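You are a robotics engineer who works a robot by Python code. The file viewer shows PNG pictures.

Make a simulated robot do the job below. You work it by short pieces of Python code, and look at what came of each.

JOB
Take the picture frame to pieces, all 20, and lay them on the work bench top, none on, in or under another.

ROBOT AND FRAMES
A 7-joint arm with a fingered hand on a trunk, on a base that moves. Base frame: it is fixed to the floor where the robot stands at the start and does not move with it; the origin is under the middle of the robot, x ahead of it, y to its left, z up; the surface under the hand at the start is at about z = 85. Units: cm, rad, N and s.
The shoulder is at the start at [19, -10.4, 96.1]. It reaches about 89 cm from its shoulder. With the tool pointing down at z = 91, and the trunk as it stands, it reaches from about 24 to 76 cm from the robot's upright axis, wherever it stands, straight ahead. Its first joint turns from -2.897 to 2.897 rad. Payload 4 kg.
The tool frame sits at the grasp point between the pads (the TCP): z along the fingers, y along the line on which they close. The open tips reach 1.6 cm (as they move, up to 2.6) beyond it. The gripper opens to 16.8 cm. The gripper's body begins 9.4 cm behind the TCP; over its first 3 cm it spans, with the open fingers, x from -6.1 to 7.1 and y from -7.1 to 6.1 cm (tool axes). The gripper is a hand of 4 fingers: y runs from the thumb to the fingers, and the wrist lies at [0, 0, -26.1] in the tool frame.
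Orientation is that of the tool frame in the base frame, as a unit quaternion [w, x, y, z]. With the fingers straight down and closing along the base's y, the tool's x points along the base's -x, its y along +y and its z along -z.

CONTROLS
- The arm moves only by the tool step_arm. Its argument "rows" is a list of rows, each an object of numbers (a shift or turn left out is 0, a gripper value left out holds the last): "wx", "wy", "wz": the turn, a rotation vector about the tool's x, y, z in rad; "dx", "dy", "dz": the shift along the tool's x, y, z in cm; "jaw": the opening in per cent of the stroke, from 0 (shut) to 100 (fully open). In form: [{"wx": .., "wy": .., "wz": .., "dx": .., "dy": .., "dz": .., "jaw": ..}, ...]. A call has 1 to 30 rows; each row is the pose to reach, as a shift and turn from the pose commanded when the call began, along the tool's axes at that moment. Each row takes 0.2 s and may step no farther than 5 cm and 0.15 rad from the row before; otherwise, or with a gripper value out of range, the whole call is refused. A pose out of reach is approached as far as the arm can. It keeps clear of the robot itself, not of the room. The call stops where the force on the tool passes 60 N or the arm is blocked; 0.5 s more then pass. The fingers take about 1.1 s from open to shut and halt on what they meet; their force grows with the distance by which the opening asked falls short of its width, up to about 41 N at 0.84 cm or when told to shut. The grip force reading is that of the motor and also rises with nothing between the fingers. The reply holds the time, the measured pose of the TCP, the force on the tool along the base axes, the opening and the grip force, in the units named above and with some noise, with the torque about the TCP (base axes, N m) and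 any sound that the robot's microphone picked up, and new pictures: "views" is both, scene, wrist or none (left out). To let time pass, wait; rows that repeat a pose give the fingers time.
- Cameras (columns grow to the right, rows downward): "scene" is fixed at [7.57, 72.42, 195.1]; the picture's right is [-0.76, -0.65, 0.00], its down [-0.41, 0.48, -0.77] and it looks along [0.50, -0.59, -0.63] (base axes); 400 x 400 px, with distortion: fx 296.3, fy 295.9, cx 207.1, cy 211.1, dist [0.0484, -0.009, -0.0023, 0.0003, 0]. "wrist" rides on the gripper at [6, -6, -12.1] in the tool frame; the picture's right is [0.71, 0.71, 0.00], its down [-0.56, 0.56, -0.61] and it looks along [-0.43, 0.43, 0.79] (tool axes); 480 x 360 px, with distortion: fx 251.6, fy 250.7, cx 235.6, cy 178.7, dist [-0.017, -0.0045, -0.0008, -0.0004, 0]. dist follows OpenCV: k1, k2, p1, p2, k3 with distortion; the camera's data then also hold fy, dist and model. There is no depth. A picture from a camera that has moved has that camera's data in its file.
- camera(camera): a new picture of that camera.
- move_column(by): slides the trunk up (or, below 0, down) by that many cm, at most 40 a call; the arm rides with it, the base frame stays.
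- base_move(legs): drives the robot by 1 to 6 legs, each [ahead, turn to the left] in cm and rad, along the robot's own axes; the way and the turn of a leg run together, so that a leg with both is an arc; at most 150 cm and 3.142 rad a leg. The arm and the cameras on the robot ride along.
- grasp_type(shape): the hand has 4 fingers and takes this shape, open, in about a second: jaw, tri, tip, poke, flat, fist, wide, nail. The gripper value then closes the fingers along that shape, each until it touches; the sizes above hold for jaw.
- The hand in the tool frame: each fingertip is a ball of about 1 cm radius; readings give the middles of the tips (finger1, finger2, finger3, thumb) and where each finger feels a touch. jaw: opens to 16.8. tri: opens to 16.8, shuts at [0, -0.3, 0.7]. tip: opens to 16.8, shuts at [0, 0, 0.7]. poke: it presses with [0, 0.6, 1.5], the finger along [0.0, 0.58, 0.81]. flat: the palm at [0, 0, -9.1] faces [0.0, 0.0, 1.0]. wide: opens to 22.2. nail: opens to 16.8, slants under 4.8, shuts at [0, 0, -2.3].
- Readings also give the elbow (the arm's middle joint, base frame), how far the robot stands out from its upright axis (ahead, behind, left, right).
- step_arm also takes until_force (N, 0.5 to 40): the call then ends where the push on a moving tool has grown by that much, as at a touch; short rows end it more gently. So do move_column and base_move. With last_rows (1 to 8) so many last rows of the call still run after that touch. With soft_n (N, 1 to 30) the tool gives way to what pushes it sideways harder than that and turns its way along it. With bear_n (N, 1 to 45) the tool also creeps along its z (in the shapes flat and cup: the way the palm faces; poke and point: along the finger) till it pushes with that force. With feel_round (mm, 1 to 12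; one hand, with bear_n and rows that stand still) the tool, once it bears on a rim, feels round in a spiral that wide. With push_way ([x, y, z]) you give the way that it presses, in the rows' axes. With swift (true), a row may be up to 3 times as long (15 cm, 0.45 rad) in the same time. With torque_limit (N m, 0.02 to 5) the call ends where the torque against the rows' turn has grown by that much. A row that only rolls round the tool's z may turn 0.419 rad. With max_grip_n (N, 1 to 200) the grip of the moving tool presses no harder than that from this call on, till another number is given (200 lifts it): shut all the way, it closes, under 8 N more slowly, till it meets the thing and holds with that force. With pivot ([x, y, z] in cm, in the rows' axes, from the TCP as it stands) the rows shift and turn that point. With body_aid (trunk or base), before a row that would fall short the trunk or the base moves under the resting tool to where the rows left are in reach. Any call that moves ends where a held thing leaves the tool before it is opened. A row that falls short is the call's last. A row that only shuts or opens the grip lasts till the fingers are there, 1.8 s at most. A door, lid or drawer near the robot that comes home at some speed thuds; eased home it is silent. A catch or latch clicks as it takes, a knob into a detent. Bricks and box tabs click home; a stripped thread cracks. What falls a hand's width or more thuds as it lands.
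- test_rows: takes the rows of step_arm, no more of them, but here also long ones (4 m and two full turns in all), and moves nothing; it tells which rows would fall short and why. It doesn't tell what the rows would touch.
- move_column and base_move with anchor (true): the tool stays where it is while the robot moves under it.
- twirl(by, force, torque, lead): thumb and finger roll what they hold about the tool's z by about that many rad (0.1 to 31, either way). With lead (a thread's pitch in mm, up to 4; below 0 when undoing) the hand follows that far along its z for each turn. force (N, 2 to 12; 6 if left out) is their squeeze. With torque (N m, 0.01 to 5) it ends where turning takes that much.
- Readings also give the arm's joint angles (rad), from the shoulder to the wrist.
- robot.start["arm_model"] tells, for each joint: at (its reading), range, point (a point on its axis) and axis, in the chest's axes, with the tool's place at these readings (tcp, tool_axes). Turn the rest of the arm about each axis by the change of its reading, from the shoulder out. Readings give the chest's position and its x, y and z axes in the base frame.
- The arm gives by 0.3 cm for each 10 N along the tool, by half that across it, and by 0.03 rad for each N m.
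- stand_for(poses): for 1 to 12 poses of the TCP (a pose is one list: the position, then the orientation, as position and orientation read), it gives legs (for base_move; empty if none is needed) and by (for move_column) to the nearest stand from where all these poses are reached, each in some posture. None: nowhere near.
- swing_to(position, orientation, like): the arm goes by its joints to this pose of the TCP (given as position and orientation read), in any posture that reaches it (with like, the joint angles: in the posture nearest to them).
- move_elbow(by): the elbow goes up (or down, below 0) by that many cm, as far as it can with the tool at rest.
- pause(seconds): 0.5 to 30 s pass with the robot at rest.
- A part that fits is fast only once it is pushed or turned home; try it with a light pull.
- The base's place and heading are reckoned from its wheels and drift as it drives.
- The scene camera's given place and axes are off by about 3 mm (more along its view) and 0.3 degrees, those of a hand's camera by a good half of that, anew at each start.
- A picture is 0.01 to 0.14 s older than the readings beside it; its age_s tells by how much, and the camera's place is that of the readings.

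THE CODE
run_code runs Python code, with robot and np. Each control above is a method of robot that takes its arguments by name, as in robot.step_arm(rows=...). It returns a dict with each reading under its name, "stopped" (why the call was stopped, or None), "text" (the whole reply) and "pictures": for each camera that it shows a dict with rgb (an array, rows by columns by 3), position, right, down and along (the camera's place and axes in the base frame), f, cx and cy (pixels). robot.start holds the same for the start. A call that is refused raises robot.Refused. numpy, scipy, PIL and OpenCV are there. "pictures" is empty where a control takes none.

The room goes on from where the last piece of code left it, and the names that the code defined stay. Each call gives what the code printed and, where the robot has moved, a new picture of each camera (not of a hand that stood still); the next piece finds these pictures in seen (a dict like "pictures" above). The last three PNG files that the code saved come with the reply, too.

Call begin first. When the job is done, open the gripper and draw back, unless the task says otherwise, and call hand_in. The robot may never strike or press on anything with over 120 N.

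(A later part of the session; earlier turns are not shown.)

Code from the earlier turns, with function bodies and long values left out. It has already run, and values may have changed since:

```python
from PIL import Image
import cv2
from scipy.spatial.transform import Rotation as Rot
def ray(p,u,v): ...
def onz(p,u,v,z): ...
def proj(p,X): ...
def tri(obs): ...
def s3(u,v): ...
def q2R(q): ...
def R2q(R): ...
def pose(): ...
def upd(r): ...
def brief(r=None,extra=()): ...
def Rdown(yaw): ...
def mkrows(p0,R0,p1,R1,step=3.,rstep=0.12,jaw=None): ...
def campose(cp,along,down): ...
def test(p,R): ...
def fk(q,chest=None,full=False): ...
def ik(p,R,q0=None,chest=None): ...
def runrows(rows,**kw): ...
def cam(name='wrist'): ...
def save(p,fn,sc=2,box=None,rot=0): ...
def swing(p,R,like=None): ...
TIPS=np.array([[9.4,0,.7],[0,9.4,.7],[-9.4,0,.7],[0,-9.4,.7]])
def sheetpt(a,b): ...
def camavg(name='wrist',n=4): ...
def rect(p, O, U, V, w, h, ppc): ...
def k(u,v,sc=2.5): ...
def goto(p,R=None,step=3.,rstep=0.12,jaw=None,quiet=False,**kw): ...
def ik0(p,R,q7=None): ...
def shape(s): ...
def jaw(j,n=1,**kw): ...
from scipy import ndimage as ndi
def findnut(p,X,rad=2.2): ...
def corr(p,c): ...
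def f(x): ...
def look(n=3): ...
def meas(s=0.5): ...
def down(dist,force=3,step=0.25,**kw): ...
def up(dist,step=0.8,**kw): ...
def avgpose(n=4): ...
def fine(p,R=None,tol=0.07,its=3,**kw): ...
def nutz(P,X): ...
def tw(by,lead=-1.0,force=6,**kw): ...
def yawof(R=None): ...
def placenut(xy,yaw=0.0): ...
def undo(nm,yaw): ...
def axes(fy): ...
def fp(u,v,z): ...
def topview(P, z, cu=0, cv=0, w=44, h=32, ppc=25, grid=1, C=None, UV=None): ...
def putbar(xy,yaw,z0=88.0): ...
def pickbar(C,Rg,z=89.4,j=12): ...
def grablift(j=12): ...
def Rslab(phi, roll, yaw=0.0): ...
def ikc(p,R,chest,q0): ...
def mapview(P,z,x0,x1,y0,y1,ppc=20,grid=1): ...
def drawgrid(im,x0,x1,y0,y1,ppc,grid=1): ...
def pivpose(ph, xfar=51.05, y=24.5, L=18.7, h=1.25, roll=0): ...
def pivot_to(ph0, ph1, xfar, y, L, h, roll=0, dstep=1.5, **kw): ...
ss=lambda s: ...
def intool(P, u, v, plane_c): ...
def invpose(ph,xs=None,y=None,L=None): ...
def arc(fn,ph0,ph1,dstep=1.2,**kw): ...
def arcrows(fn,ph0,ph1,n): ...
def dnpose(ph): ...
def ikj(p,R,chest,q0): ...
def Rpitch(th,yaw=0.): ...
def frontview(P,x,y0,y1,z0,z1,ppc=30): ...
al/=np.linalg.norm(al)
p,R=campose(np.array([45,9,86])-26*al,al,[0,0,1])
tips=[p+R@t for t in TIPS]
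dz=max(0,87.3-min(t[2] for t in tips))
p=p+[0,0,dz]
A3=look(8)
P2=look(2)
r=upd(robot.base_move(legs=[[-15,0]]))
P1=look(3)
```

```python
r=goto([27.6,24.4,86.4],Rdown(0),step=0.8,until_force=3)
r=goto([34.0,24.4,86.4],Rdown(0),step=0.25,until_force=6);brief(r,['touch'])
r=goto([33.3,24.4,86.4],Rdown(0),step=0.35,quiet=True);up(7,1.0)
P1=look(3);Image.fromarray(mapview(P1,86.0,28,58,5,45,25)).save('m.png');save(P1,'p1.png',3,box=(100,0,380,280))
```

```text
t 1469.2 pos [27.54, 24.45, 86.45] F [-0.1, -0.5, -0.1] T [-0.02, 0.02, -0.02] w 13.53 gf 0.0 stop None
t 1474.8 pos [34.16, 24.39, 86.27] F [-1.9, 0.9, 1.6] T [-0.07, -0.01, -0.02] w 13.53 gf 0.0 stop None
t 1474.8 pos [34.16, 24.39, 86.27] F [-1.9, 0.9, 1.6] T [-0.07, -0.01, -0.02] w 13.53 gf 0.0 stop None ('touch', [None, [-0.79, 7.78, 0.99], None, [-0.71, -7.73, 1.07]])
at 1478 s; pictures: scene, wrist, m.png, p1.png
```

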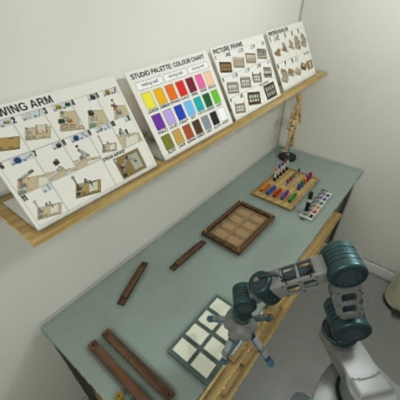

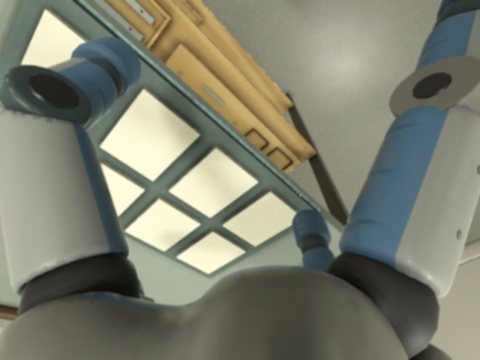

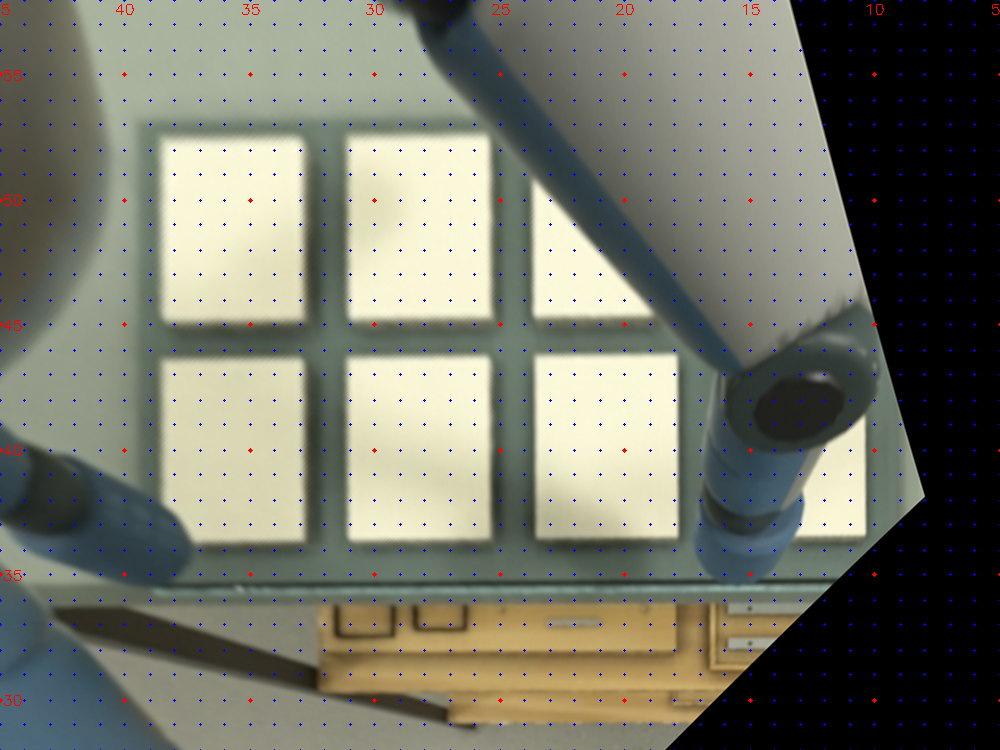

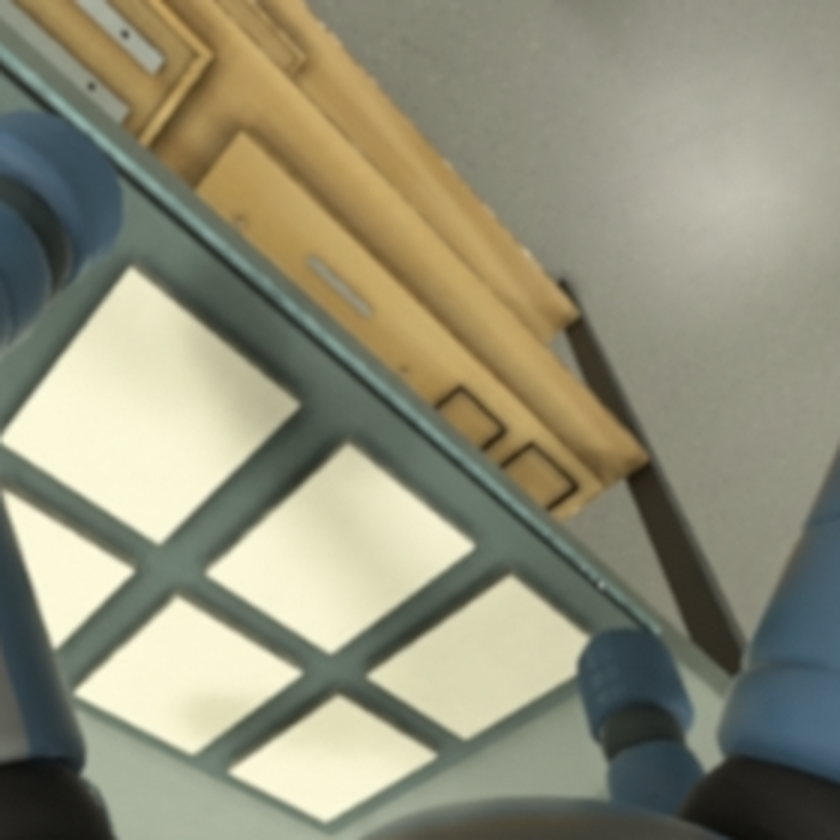

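```python
def setz(z,tol=0.06):
    for i in range(3):
        p0,R0=avgpose(4)
        if abs(p0[2]-z)<tol: break
        up(z-p0[2],0.3)
    return p0
r=goto([33.3,24.4,86.9],Rdown(0),step=0.8,until_force=3);print(setz(86.85))
r=runrows([dict(dx=-0.25*(i+1)) for i in range(13)],until_force=6);brief(r,['touch'])
r=runrows([dict(dx=0.4,dz=-0.2),dict(dx=0.8,dz=-0.5)]);up(9,1.0)
r=upd(robot.base_move(legs=[[15,0]],until_force=10));brief(r,['robot x, y, heading'])
goto([44,14,102],Rdown(0.7),quiet=True);M1=look(3)
goto([44,34,102],Rdown(-2.2),quiet=True);M2=look(3)
Image.fromarray(np.vstack([mapview(M1,86.35,34,58,5,45,25),mapview(M2,86.35,34,58,5,45,25)])).save('m.png')
```

```text
t 1480.6 pos [33.33, 24.19, 86.77] F [0.9, -0.6, 0.3] T [-0.02, -0.01, 0.01] w 13.47 gf 0.1 stop None
[33.32 24.19 86.8 ]
t 1484.9 pos [36.54, 24.16, 86.77] F [-1.0, 0.0, -0.3] T [0.02, 0.03, -0.01] w 13.46 gf 0.0 stop None ('touch', [None, [-0.64, 7.65, 1.2], None, [-0.82, -7.72, 1.08]])
t 1491.7 pos [51.03, 24.15, 96.33] F [0.7, -0.3, 0.2] T [-0.01, 0.01, -0.03] w 13.46 gf 0.0 stop None ('robot x, y, heading', [3.98, 14.74, -0.018])
at 1499 s; pictures: scene, wrist, m.png
```

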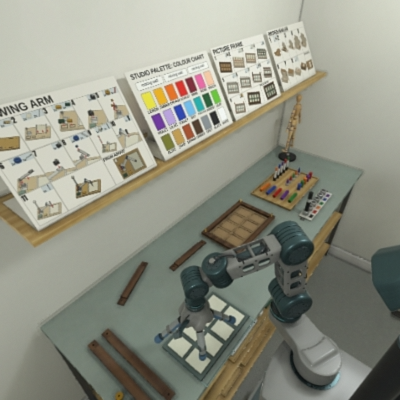

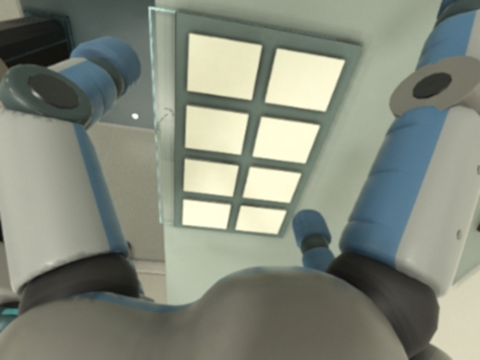

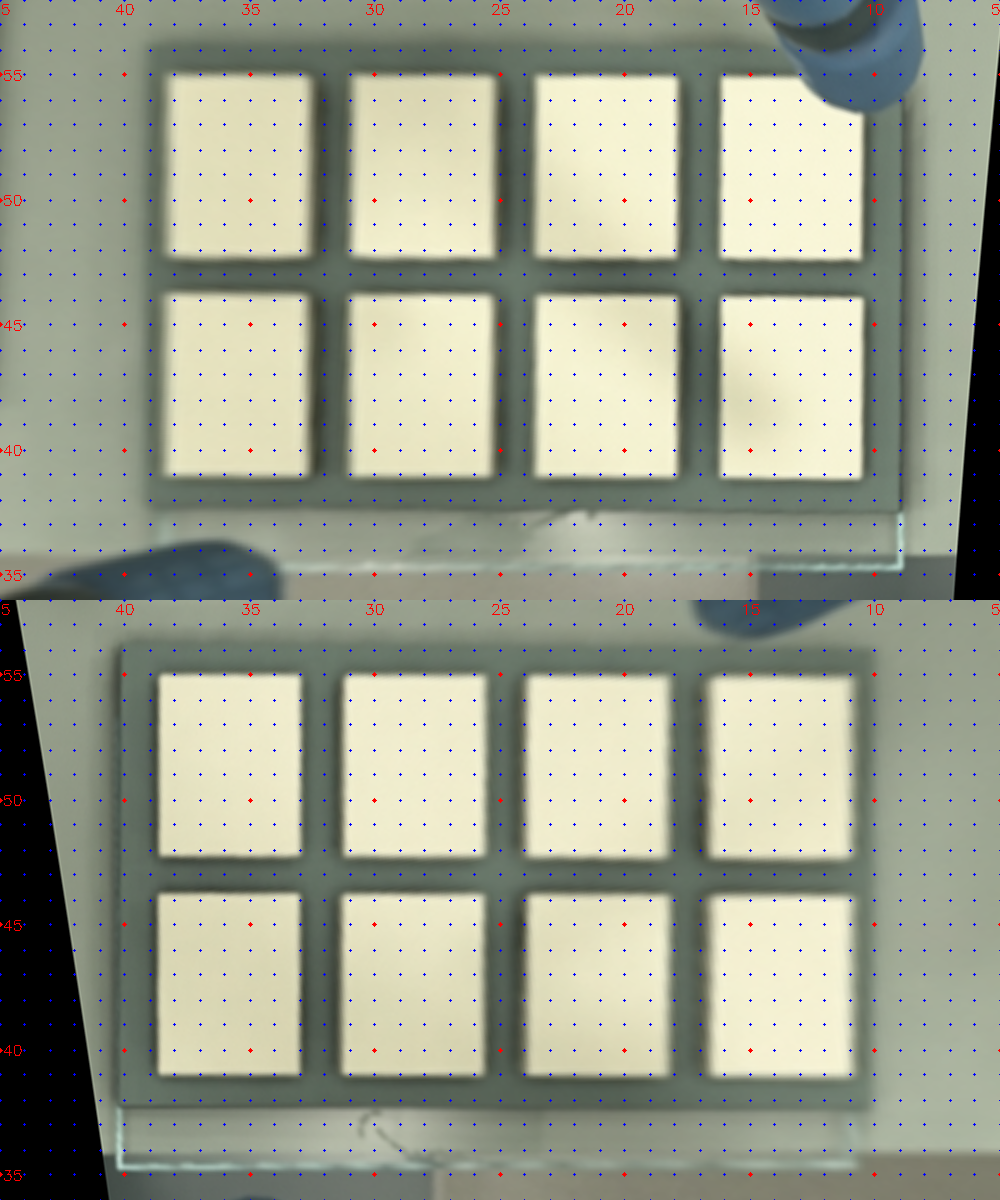

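```python
goto([42,26,99],Rdown(-1.0),quiet=True)
goto([35.8,24.6,93],Rdown(0),quiet=True)
r=goto([35.8,24.6,87.1],Rdown(0),step=0.8,until_force=3)
r=runrows([dict(dx=-0.25*(i+1)) for i in range(11)],until_force=6);brief(r,['touch'])
r=runrows([dict(dx=0.4,dz=-0.2),dict(dx=0.8,dz=-0.5)]);up(8,1.0)
jaw(100,1)
goto([46,14,101],Rdown(0.7),quiet=True);M1=look(3)
goto([46,34,101],Rdown(-2.2),quiet=True);M2=look(3)
Image.fromarray(np.vstack([mapview(M1,86.3,34,61,5,45,22),mapview(M2,86.3,34,61,5,45,22)])).save('m.png')
def findcards(P,z,x0,x1,y0,y1,ppc=20):
    im=mapview(P,z,x0,x1,y0,y1,ppc,0).astype(float)
    m=(im[...,0]-im[...,2]>22)&(im[...,1]-im[...,2]>24)&(im[...,0]>=im[...,1]-6)&(im[...,0]<im[...,1]+14)&(im[...,1]>150)
    m=ndi.binary_opening(m,iterations=4);lab,nn=ndi.label(m);out=[]
    for i in range(1,nn+1):
        pts=np.argwhere(lab==i)
        if len(pts)<15*ppc*ppc: continue
        XY=np.c_[x1-(pts[:,0]+.5)/ppc,y1-(pts[:,1]+.5)/ppc].astype(np.float32)
        (cx,cy),(w,h),a=cv2.minAreaRect(XY)
        if w<h: w,h,a=h,w,a+90
        a=(a+90)%180-90
        out.append(np.array([cx,cy,w,h,a,len(pts)/ppc**2]))
    return sorted(out,key=lambda c:(round(c[0]/6),c[1]))
for P in (M1,M2):
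    for c in findcards(P,86.3,34,61,5,45): print(c)
    print()
```

```text
t 1506.4 pos [35.77, 24.51, 87.14] F [-0.4, -0.2, 0.4] T [0.06, 0.0, -0.02] w 13.46 gf 0.0 stop None
t 1509.0 pos [38.49, 24.53, 87.08] F [-1.1, 0.3, 0.7] T [-0.01, 0.0, -0.02] w 13.55 gf 0.2 stop None ('touch', [None, None, None, [-0.59, -7.92, 1.46]])
[44.15 13.37  7.15  5.6   0.   39.91]
[44.18 20.78  7.2   5.6   0.   40.09]
[44.17 28.2   7.2   5.65  0.   40.2 ]
[44.17 35.55  7.2   5.65  0.   40.3 ]
[52.96 13.41  7.27  5.62 -0.49 40.08]
[52.95 20.8   7.25  5.65  0.   40.48]
[52.95 28.12  7.25  5.7   0.   40.34]
[52.92 35.55  7.3   5.65  0.   40.41]

[44.15 13.73  7.25  5.7   0.   39.94]
[44.15 21.07  7.25  5.7   0.   40.76]
[44.12 28.48  7.2   5.7   0.   40.79]
[44.1  35.85  7.25  5.65  0.   40.74]
[52.93 13.8   7.3   5.75  0.   40.87]
[52.9  21.15  7.25  5.75  0.   40.66]
[52.9  28.45  7.25  5.65  0.   40.49]
[52.9  35.88  7.29  5.65  0.55 40.48]
at 1519 s; pictures: scene, wrist, m.png
```

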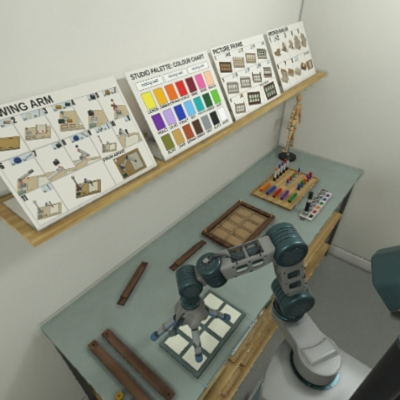

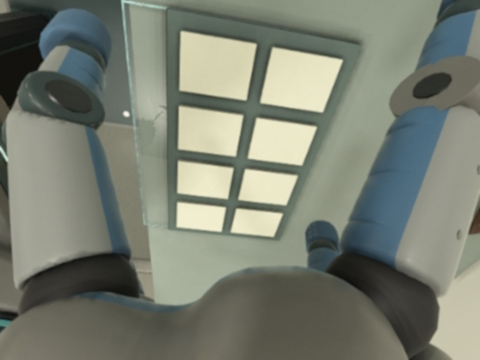

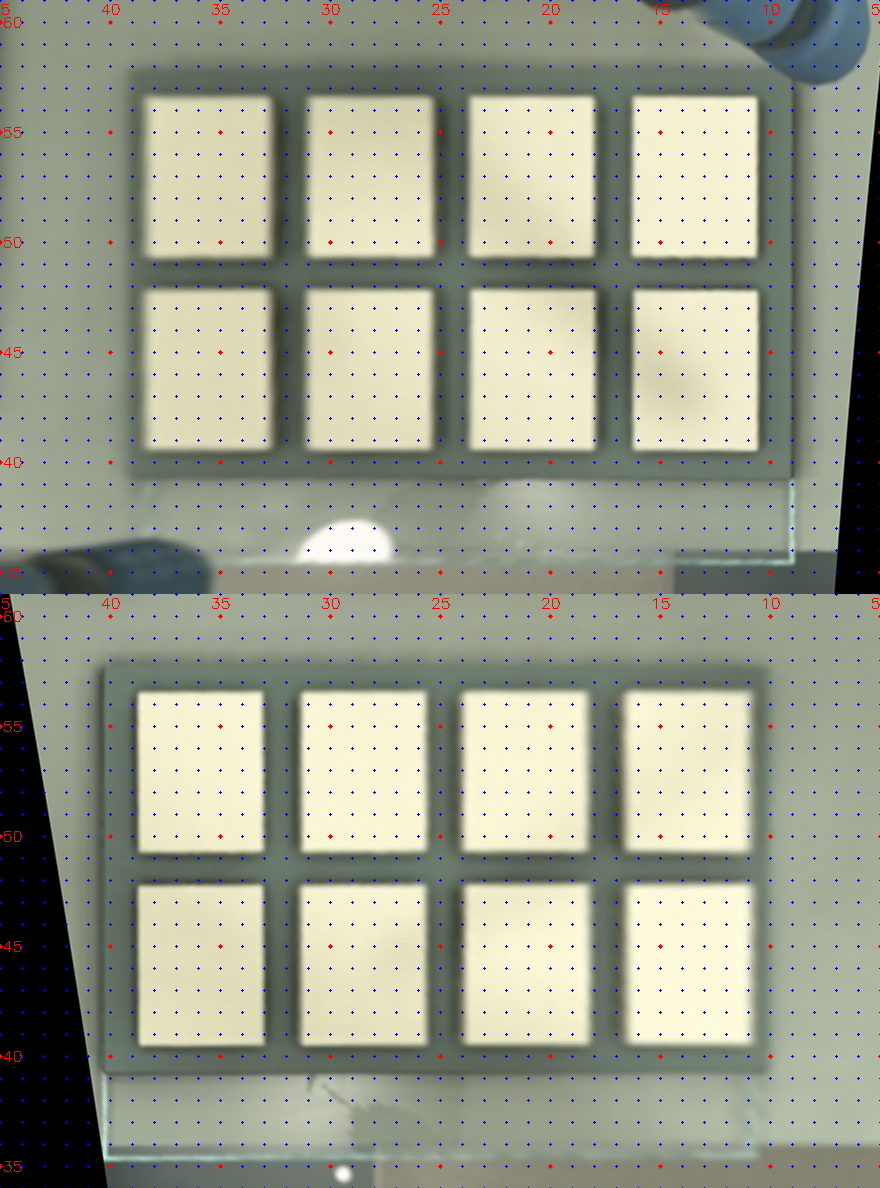

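```python
goto([48,22,98],Rdown(-1.0),quiet=True);jaw(10,2)
goto([48.5,13.5,92],Rdown(0),quiet=True)
goto([48.5,13.5,88.8],Rdown(0),step=0.8,quiet=True);print(avgpose()[0])
r=down(1.2,2,0.3);brief(r,['touch']);p0,_=avgpose();print(p0)
```

```text
[48.73 13.59 88.61]
t 1531.4 pos [48.6, 13.72, 87.72] F [0.2, -0.4, 1.2] T [-0.04, 0.01, 0.01] w 1.74 gf 0.0 stop stopped in row 4: the force on the tool changed by as much as was asked; the commanded pose now lies on the row's line, as far along as the tool got ('touch', [None, None, None, [0.03, -1.77, 1.65]])
[48.59 13.72 87.73]
at 1533 s; pictures: scene, wrist
```

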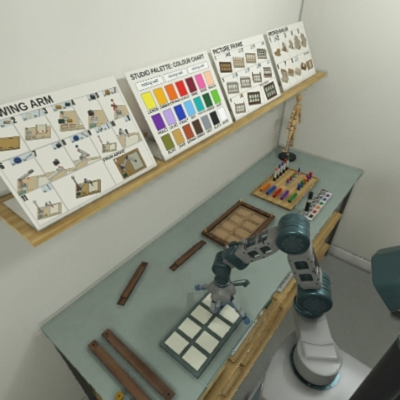

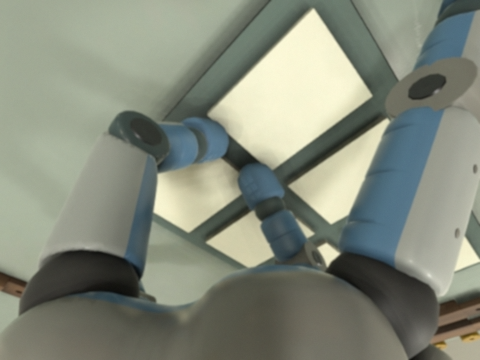

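```python
def track(xy,z,R=None,seg=2.0,step=0.33,gain=0.7,guard=5,log=False):
    # straight level push with feedback on height and line
    p0,R0=avgpose(2);R=R0 if R is None else R
    a=p0[:2].copy();b=np.array(xy,float);L=np.linalg.norm(b-a);n=max(1,int(np.ceil(L/seg)));t=(b-a)/max(L,1e-6);zs=[]
    for i in range(1,n+1):
        p,Rm=pose();tgt=a+(b-a)*i/n
        lat=(a-p[:2])-t*((a-p[:2])@t)
        d=np.r_[t*((tgt-p[:2])@t)+0.5*lat,gain*(z-p[2])];d=R.T@d
        m=max(2,int(np.ceil(np.linalg.norm(d)/step)))
        rows=[dict(dx=float(d[0]*(j+1)/m),dy=float(d[1]*(j+1)/m),dz=float(d[2]*min(1,2*(j+1)/m))) for j in range(m)]
        r=runrows(rows,until_force=guard);zs.append(r['position'][2])
        if r['stopped'] or 'sound' in r['text']: print(r['text']);break
    if log: print('z',np.round(zs,2),'end',r['position'],r['force'])
    return r
up(0.2);print(setz(87.92))
r=track([53,13.55],87.92,Rdown(0),log=True);P1=look(1)
r=track([58.8,13.55],87.92,Rdown(0),log=True)
up(7,1.2);P2=look(2)
save(P1,'p1.png',1.5);Image.fromarray(mapview(P2,85.4,44,72,2,32,25)).save('m.png')
```

```text
[48.62 13.67 87.87]
z [87.95 87.87 88.03] end [52.95, 13.63, 88.03] [0.5, 0.1, -0.1]
z [87.95 87.79 87.89] end [58.83, 13.43, 87.89] [0.6, -0.7, 0.4]
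at 1550 s; pictures: scene, wrist, p1.png, m.png
```

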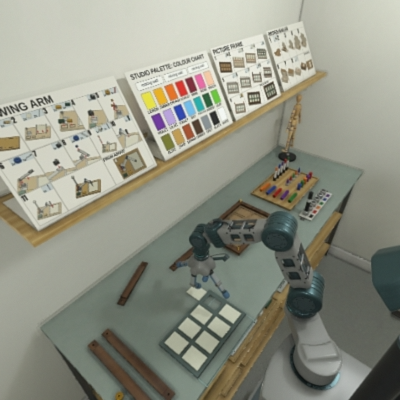

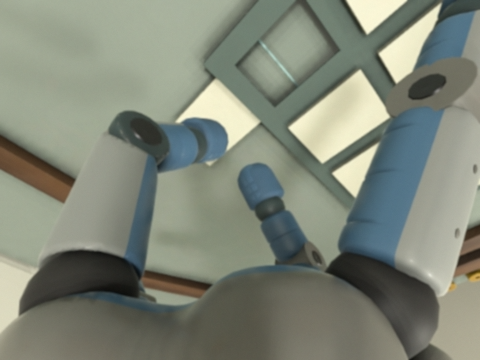

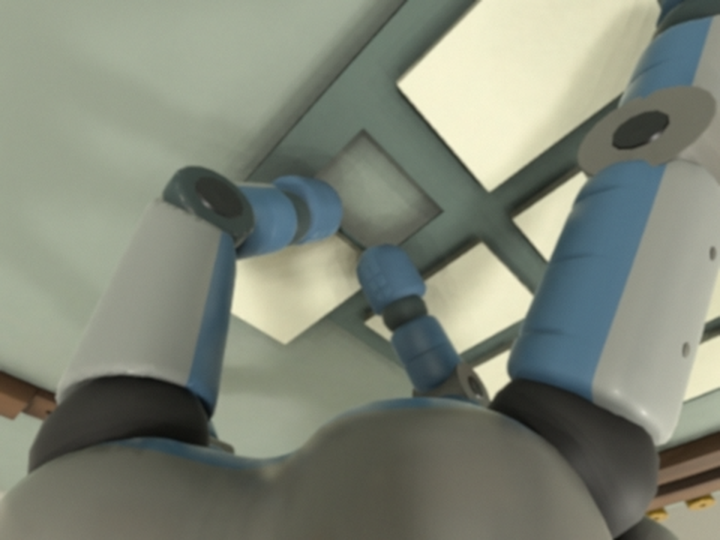

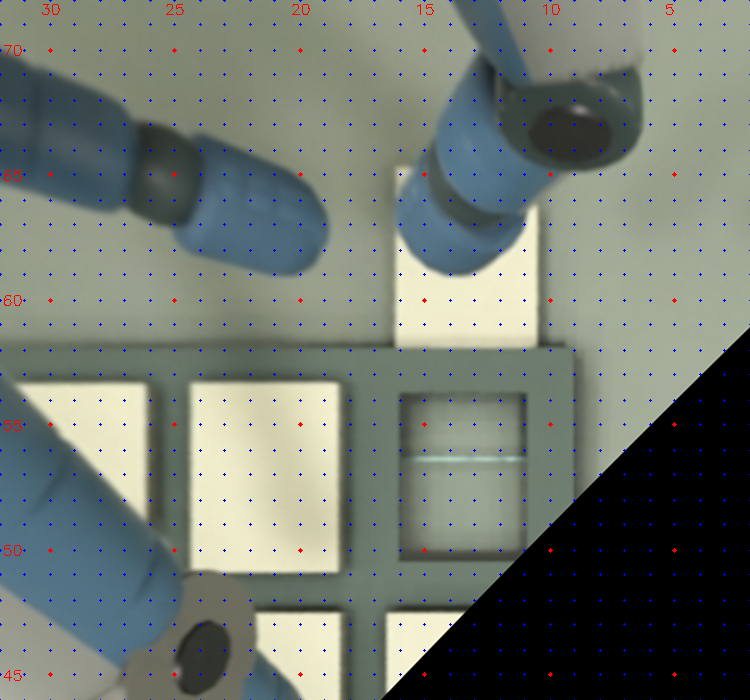

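```python
def Rtilt(yaw,lead,th):
    # tool down, closing line by yaw, tilted so that the side toward 'lead' rises
    ax=np.cross(np.array([lead[0],lead[1],0.]),[0,0,1.]);ax/=np.linalg.norm(ax)
    return Rot.from_rotvec(ax*th).as_matrix()@Rdown(yaw)
def pushflat(c0,c1,half,yaw,z=86.93,tilt=0.,zsafe=92.5,back=1.7,seg=2.5,step=0.4):
    c0=np.array(c0,float);c1=np.array(c1,float);t=(c1-c0)/np.linalg.norm(c1-c0)
    nrm=Rdown(yaw)[:2,0];nrm=nrm*np.sign(nrm@t)
    R=Rtilt(yaw,nrm,tilt)
    s=c0-nrm*(half+back+1.75*np.sin(tilt));e=c1-nrm*(half+0.7+1.0*np.sin(tilt))
    if pose()[0][2]<zsafe-0.5: up(zsafe-pose()[0][2],1.2)
    goto([s[0],s[1],zsafe],R,quiet=True)
    r=goto([s[0],s[1],z+0.9],R,step=0.9,quiet=True)
    r=goto([s[0],s[1],z],R,step=0.3,until_force=2.5,quiet=True)
    setz(z)
    r=track(e,z,R,seg=seg,step=step,log=True)
    d=R.T@np.r_[-nrm*0.6,0.3];runrows([dict(dx=float(d[0]),dy=float(d[1]),dz=float(d[2]))]);up(zsafe-pose()[0][2],1.2)
    return r
pushflat([61.8,13.35],[63,-9.6],2.85,-np.pi/2,tilt=0.07)
def survey(p,yaw,z,box,ppc=22,fn='m.png',n=2):
    goto(p,Rdown(yaw),quiet=True);P=look(n);Image.fromarray(mapview(P,z,*box,ppc)).save(fn)
    for c in findcards(P,z,*box): print(c)
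    return P
P=survey([60,-4,100],-1.5,85.4,(48,80,-20,20))
```

```text
t 1557.0 pos [61.87, 17.93, 86.78] F [0.4, 0.5, 0.0] T [0.0, 0.03, -0.01] w 1.74 gf 0.0 stop stopped in row 4: the force on the tool changed by as much as was asked; the commanded pose now lies on the row's line, as far along as the tool got
z [86.86 86.96 87.03 86.89 86.78 87.02 86.9  87.05 86.73 87.03] end [62.9, -5.92, 87.03] [-0.1, 0.0, 0.1]
[61.85 -9.    7.35  5.15  0.   16.55]
at 1581 s; pictures: scene, wrist, m.png
```

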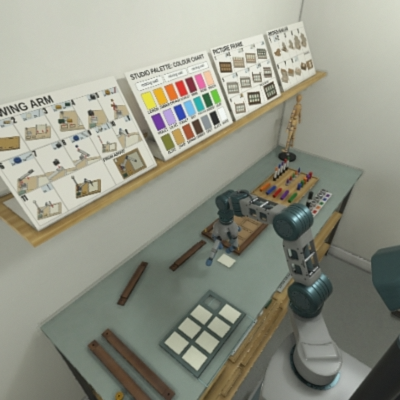

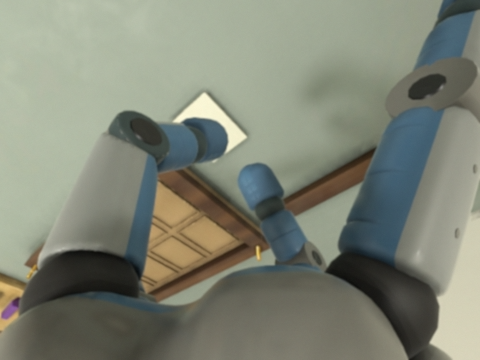

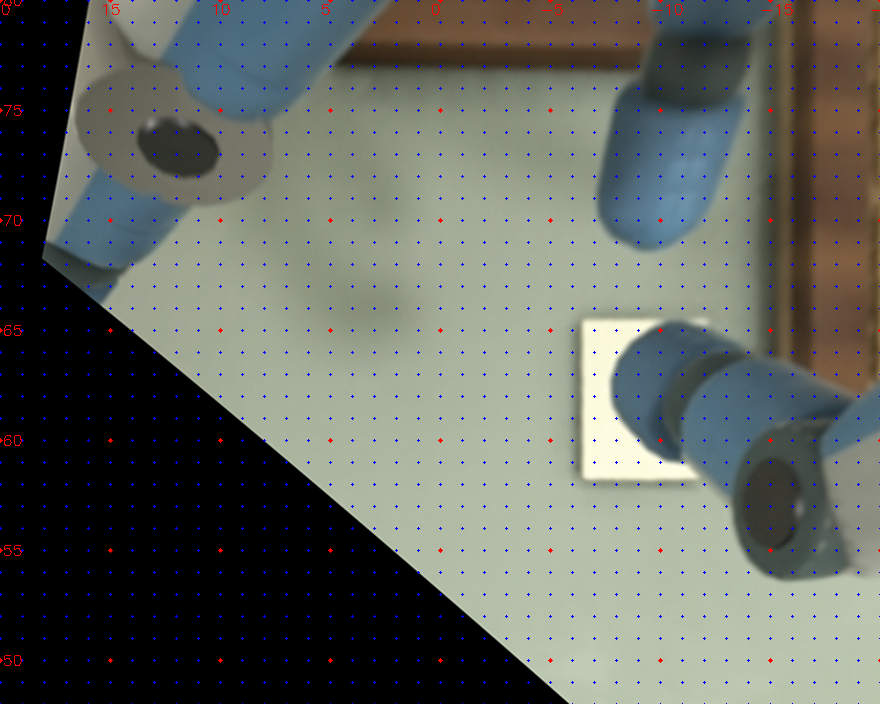

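```python
track.__defaults__=(None,2.0,0.33,0.4,5,False)
def dropcard(x0,y,x1=58.9,z=87.93):
    if pose()[0][2]<92: up(92.5-pose()[0][2],1.2)
    goto([x0,y,92.5],Rdown(0),quiet=True)
    goto([x0,y,88.8],Rdown(0),step=0.8,quiet=True)
    fine([x0,y,88.7],Rdown(0),tol=0.15,its=1)
    r=goto([x0,y,z],Rdown(0),step=0.28,until_force=2,quiet=True);p=setz(z);print('start',p)
    r=track([x1,y],z,Rdown(0),log=True)
    up(8,1.2)
    return r
dropcard(48.5,20.9)
jaw(100,1);P=survey([56,19,99],0.0,85.4,(44,72,2,42));jaw(10,1)
```

```text
start [48.52 20.89 87.87]
z [88.01 88.03 87.79 87.86 87.92 87.87] end [58.77, 20.89, 87.87] [-0.1, 0.1, 1.1]
[ 45.9   20.9    5.75   3.75 -90.    19.73]
[ 45.87  28.62   5.8    3.7  -90.    19.5 ]
[53.08 28.6   7.5   5.85  0.   43.24]
[53.   36.25  7.45  5.85  0.   38.39]
[61.83 20.85  7.2   5.75  0.   40.65]
at 1612 s; pictures: scene, wrist, m.png
```

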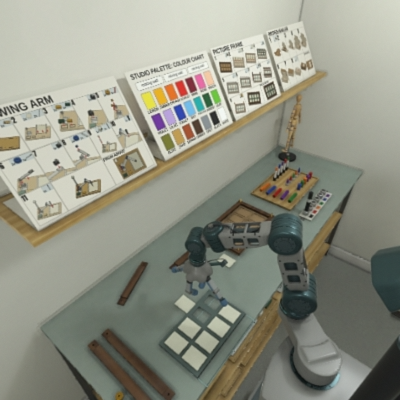

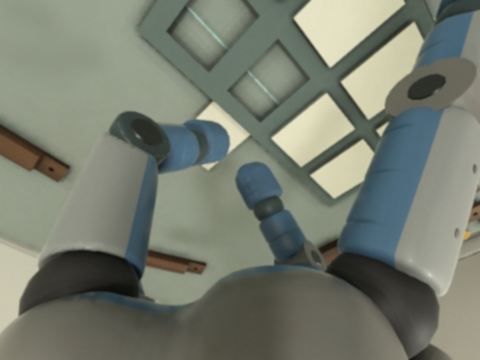

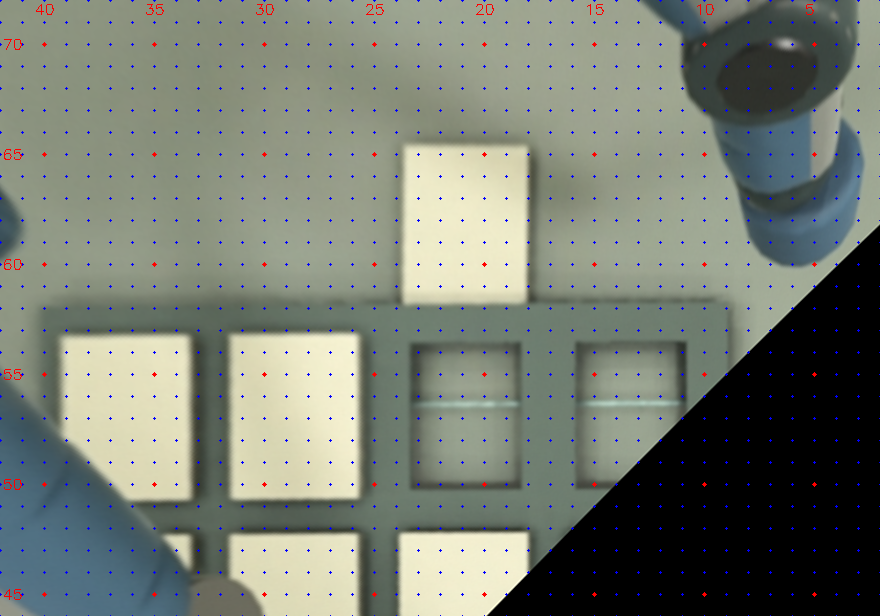

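```python
pushflat([61.9,20.85],[62.1,-2.0],2.85,-np.pi/2,tilt=0.07)
dropcard(48.5,28.3)
jaw(100,1);P=survey([60,30,101],-1.9,85.4,(44,72,-15,42));jaw(10,1)
```

```text
z [86.98 86.87 86.92 86.92 86.92 86.97 86.91 86.94 86.82 86.79] end [62.11, 1.61, 86.79] [-0.5, 0.2, -0.6]
start [48.7  28.35 87.99]
z [87.88 87.95 87.98 87.82 87.94 87.85] end [58.81, 28.25, 87.85] [0.7, -0.3, 0.5]
[53.56 33.47  8.05  3.39 25.81 15.89]
[61.94 -8.97  7.33  5.91  0.88 40.62]
[61.88 -1.58  7.3   5.9   0.   41.14]
[61.87 28.45  7.1   5.65  0.   39.53]
at 1674 s; pictures: scene, wrist, m.png
```

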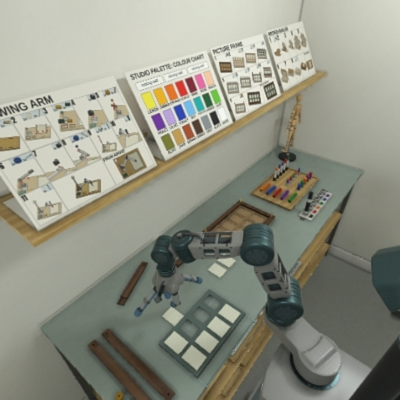

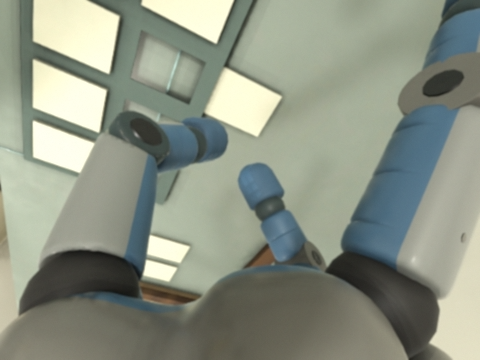

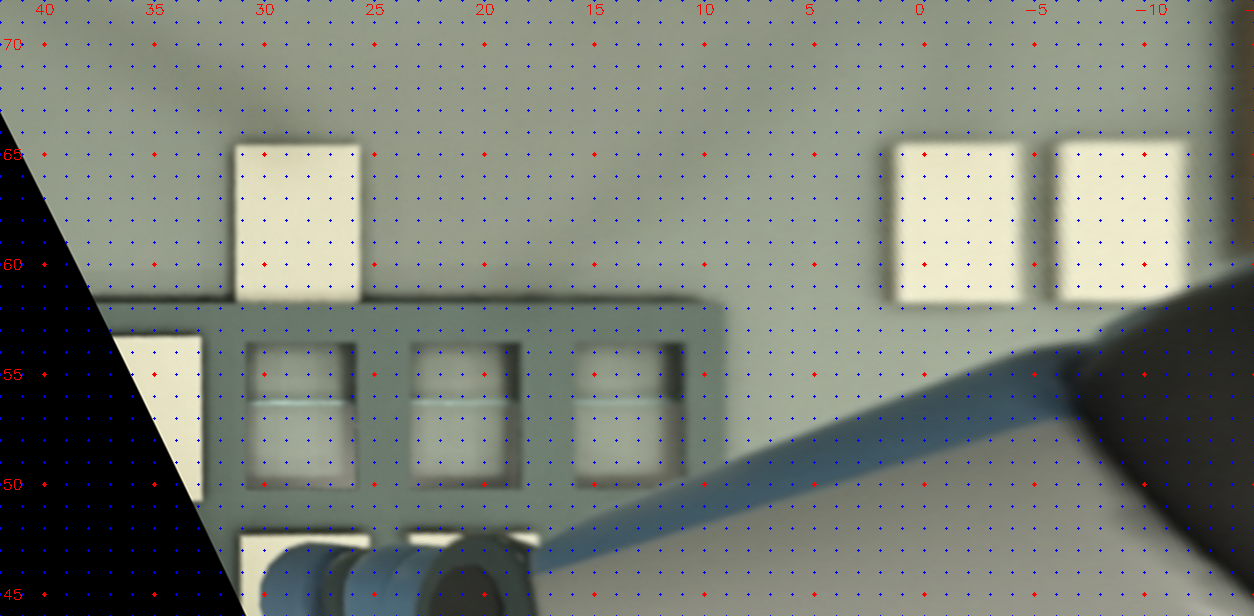

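```python
pushflat([61.9,28.4],[62.0,5.6],2.85,-np.pi/2,tilt=0.0)
dropcard(48.5,35.7)
jaw(100,1);P=survey([58,30,100],0.3,85.4,(44,72,5,50));jaw(10,1)
```

```text
z [86.83 86.9  86.87 86.83 86.79 87.08 86.95 86.81 86.95 86.94] end [62.04, 9.08, 86.94] [-0.1, -0.5, -0.7]
start [48.75 35.81 87.96]
z [87.88 87.99 87.94 87.85 87.94 87.82] end [58.91, 35.67, 87.82] [-0.1, 0.3, -1.1]
[ 45.97  35.95   5.85   3.9  -90.    22.54]
[62.15 35.45  7.25  5.75  0.   40.96]
at 1731 s; pictures: scene, wrist, m.png
```

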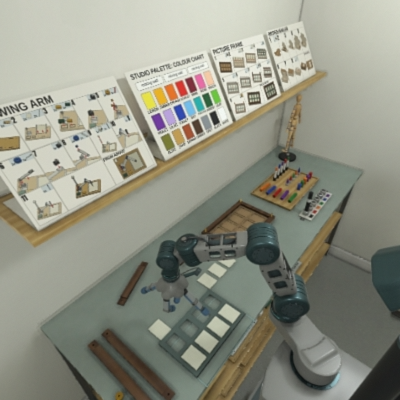

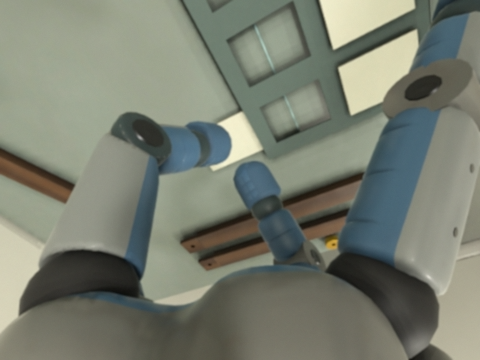

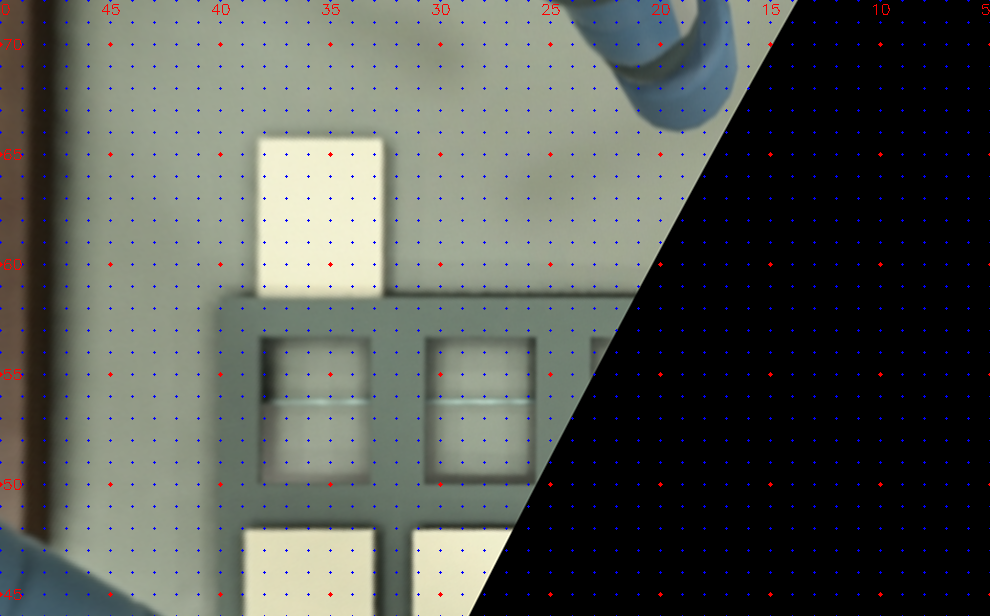

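```python
pushflat([62.1,35.5],[62.2,43.1],2.85,-np.pi/2)
jaw(100,1);P=survey([46,34,101],-2.2,86.3,(34,70,2,50),ppc=20);P=survey([46,14,101],0.7,86.3,(34,70,2,50),ppc=20,fn='m2.png');jaw(10,1)
```

```text
z [86.92 86.91 86.89 86.82] end [62.2, 39.35, 86.82] [-0.9, 0.2, 1.0]
[44.43 13.65  7.2   5.75  0.   39.59]
[44.45 21.02  7.25  5.7   0.   40.41]
[44.43 28.45  7.2   5.65  0.   40.23]
[44.43 35.85  7.2   5.65  0.   40.34]
[60.96  7.1   6.4   5.74  1.66 31.58]
[60.9  42.62  5.85  4.6   0.   23.61]
[44.47 13.42  7.2   5.6   0.   39.75]
[44.53 20.78  7.2   5.6   0.   39.74]
[44.53 28.2   7.2   5.65  0.   39.99]
[44.52 35.57  7.2   5.7   0.   40.21]
[61.61 41.64  7.2   5.62 -0.53 39.41]
at 1761 s; pictures: scene, wrist, m.png, m2.png
```

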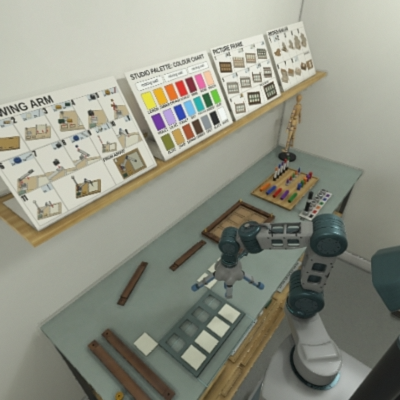

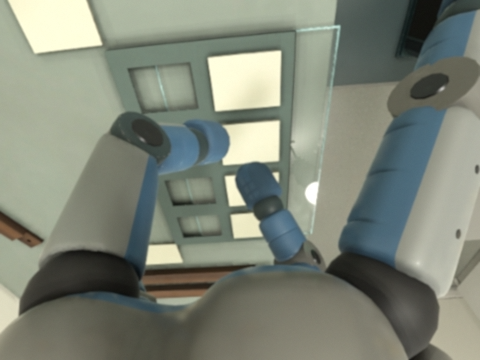

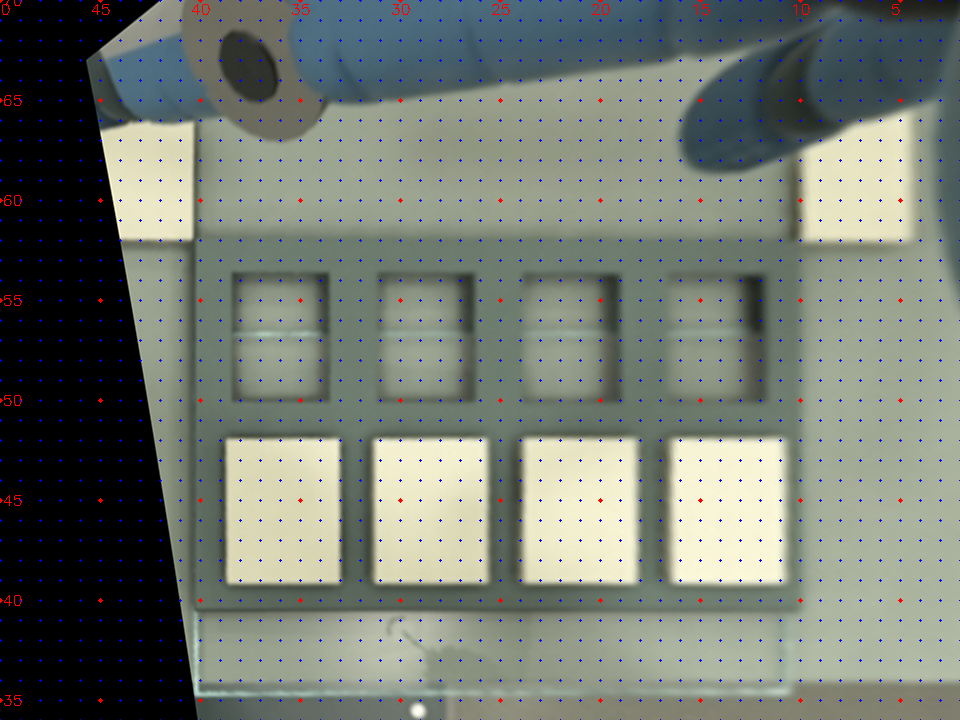

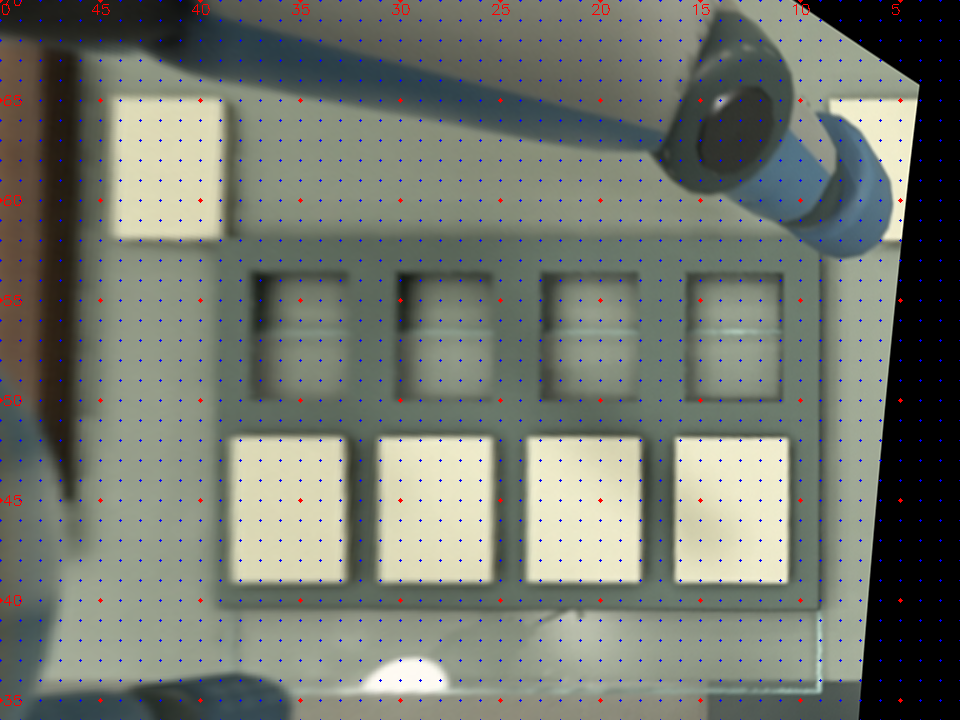

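```python
dropcard(39.75,13.5,x1=59.2)
jaw(100,1);P=survey([52,10,100],0.0,85.4,(36,70,-2,42));jaw(10,1)
```

```text
start [39.75 13.46 87.96]
z [88.05 87.81 88.04 88.05 87.68 87.88 88.12 87.89 87.79 87.97] end [59.22, 13.49, 87.97] [0.0, -0.4, 0.9]
[44.65 21.35  7.45  5.85  0.   43.01]
[61.92  5.77  7.4   5.7   0.   42.05]
[62.44 13.42  7.26  5.85  0.59 41.34]
at 1795 s; pictures: scene, wrist, m.png
```

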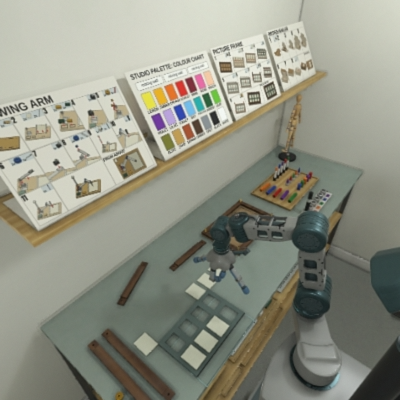

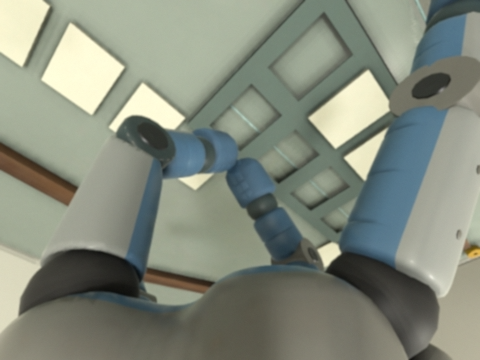

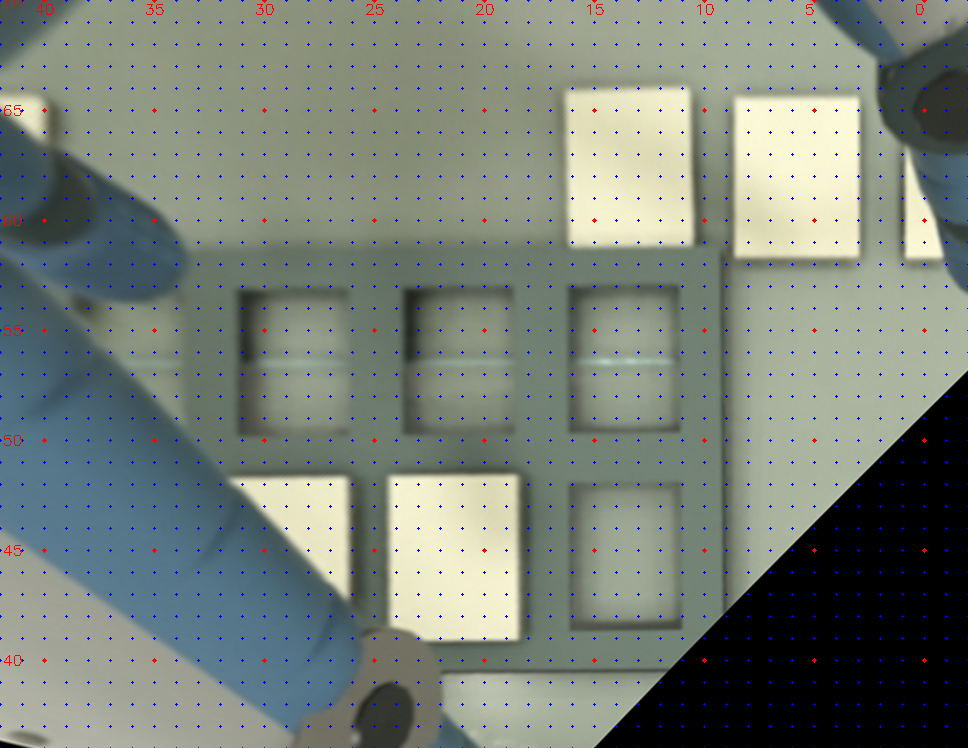

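```python
track.__defaults__=(None,2.5,0.33,0.22,5,False)
dropcard(39.8,20.95,x1=59.3)
dropcard(39.8,28.35,x1=59.3)
jaw(100,1);P=survey([50,18,102],0.2,85.4,(36,70,2,48),ppc=20);jaw(10,1)
```

```text
start [39.71 21.   87.98]
z [88.   88.01 87.89 88.09 87.91 88.05 87.91 87.85] end [59.17, 20.94, 87.85] [-0.4, -0.3, 0.5]
start [39.81 28.42 88.05]
z [87.91 87.99 87.86 87.92 87.87 87.9  87.83 87.93] end [59.3, 28.33, 87.93] [0.0, 0.1, 0.8]
[45.29 36.25  7.5   5.86  0.95 43.19]
[62.3  42.72  7.48  5.78  0.95 41.68]
[63.07 13.3   6.7   5.7   1.02 32.72]
[63.1  20.35  6.95  5.75  0.   39.19]
[63.1  28.15  7.3   5.8   1.45 41.2 ]
at 1860 s; pictures: scene, wrist, m.png
```

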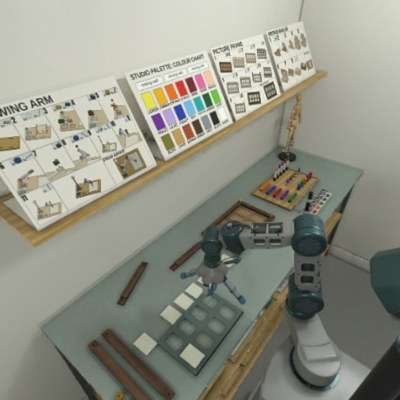

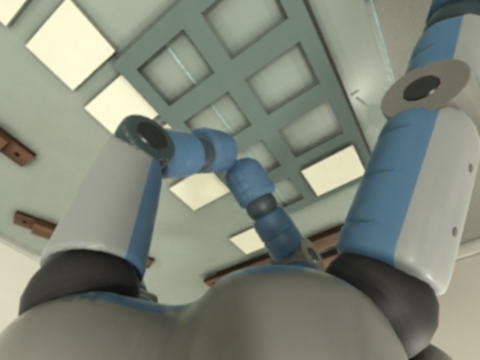

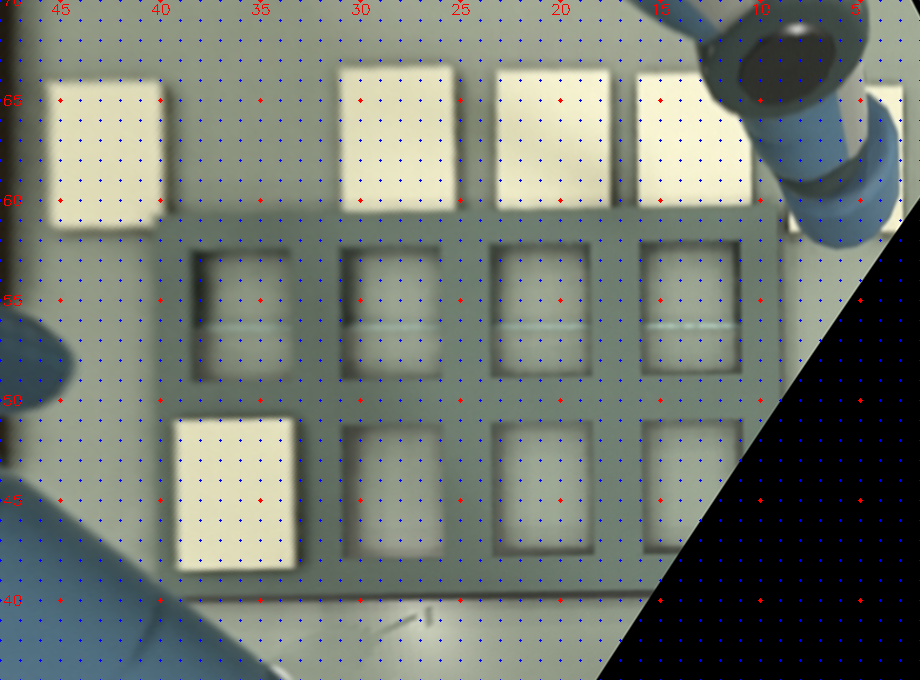

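```python
dropcard(40.45,35.7,x1=60.3,z=87.96)
jaw(100,1);P=survey([52,36,102],-1.9,85.4,(34,72,-2,50),ppc=20);P=survey([52,12,102],0.4,85.4,(34,72,-2,50),ppc=20,fn='m2.png')
```

```text
start [40.34 35.79 87.98]
z [88.1  88.09 88.19 88.17 88.03 87.89 87.82 87.86] end [60.15, 35.55, 87.86] [-0.8, 0.8, 0.1]
[46.91 35.59  7.52  5.88  0.99 43.49]
[61.7  -0.3   7.55  3.35  0.   24.98]
[61.72  6.    7.5   5.95  0.   43.51]
[62.21 43.1   7.36  5.72  2.14 41.2 ]
[63.06 13.62  6.37  5.96  0.74 36.66]
[63.08 20.65  6.6   5.85  0.   37.92]
[63.07 28.43  6.91  5.86  1.17 39.55]
[47.08 36.35  7.5   5.85  0.   39.19]
[61.9   5.7   7.35  5.65  0.   34.9 ]
[62.24 42.62  7.49  5.9   1.4  42.21]
[63.19 13.3   6.32  5.75  0.64 35.64]
[63.15 20.32  6.55  5.8   0.   37.27]
[63.16 28.12  6.91  5.78  1.36 38.98]
at 1896 s; pictures: scene, wrist, m.png, m2.png
```

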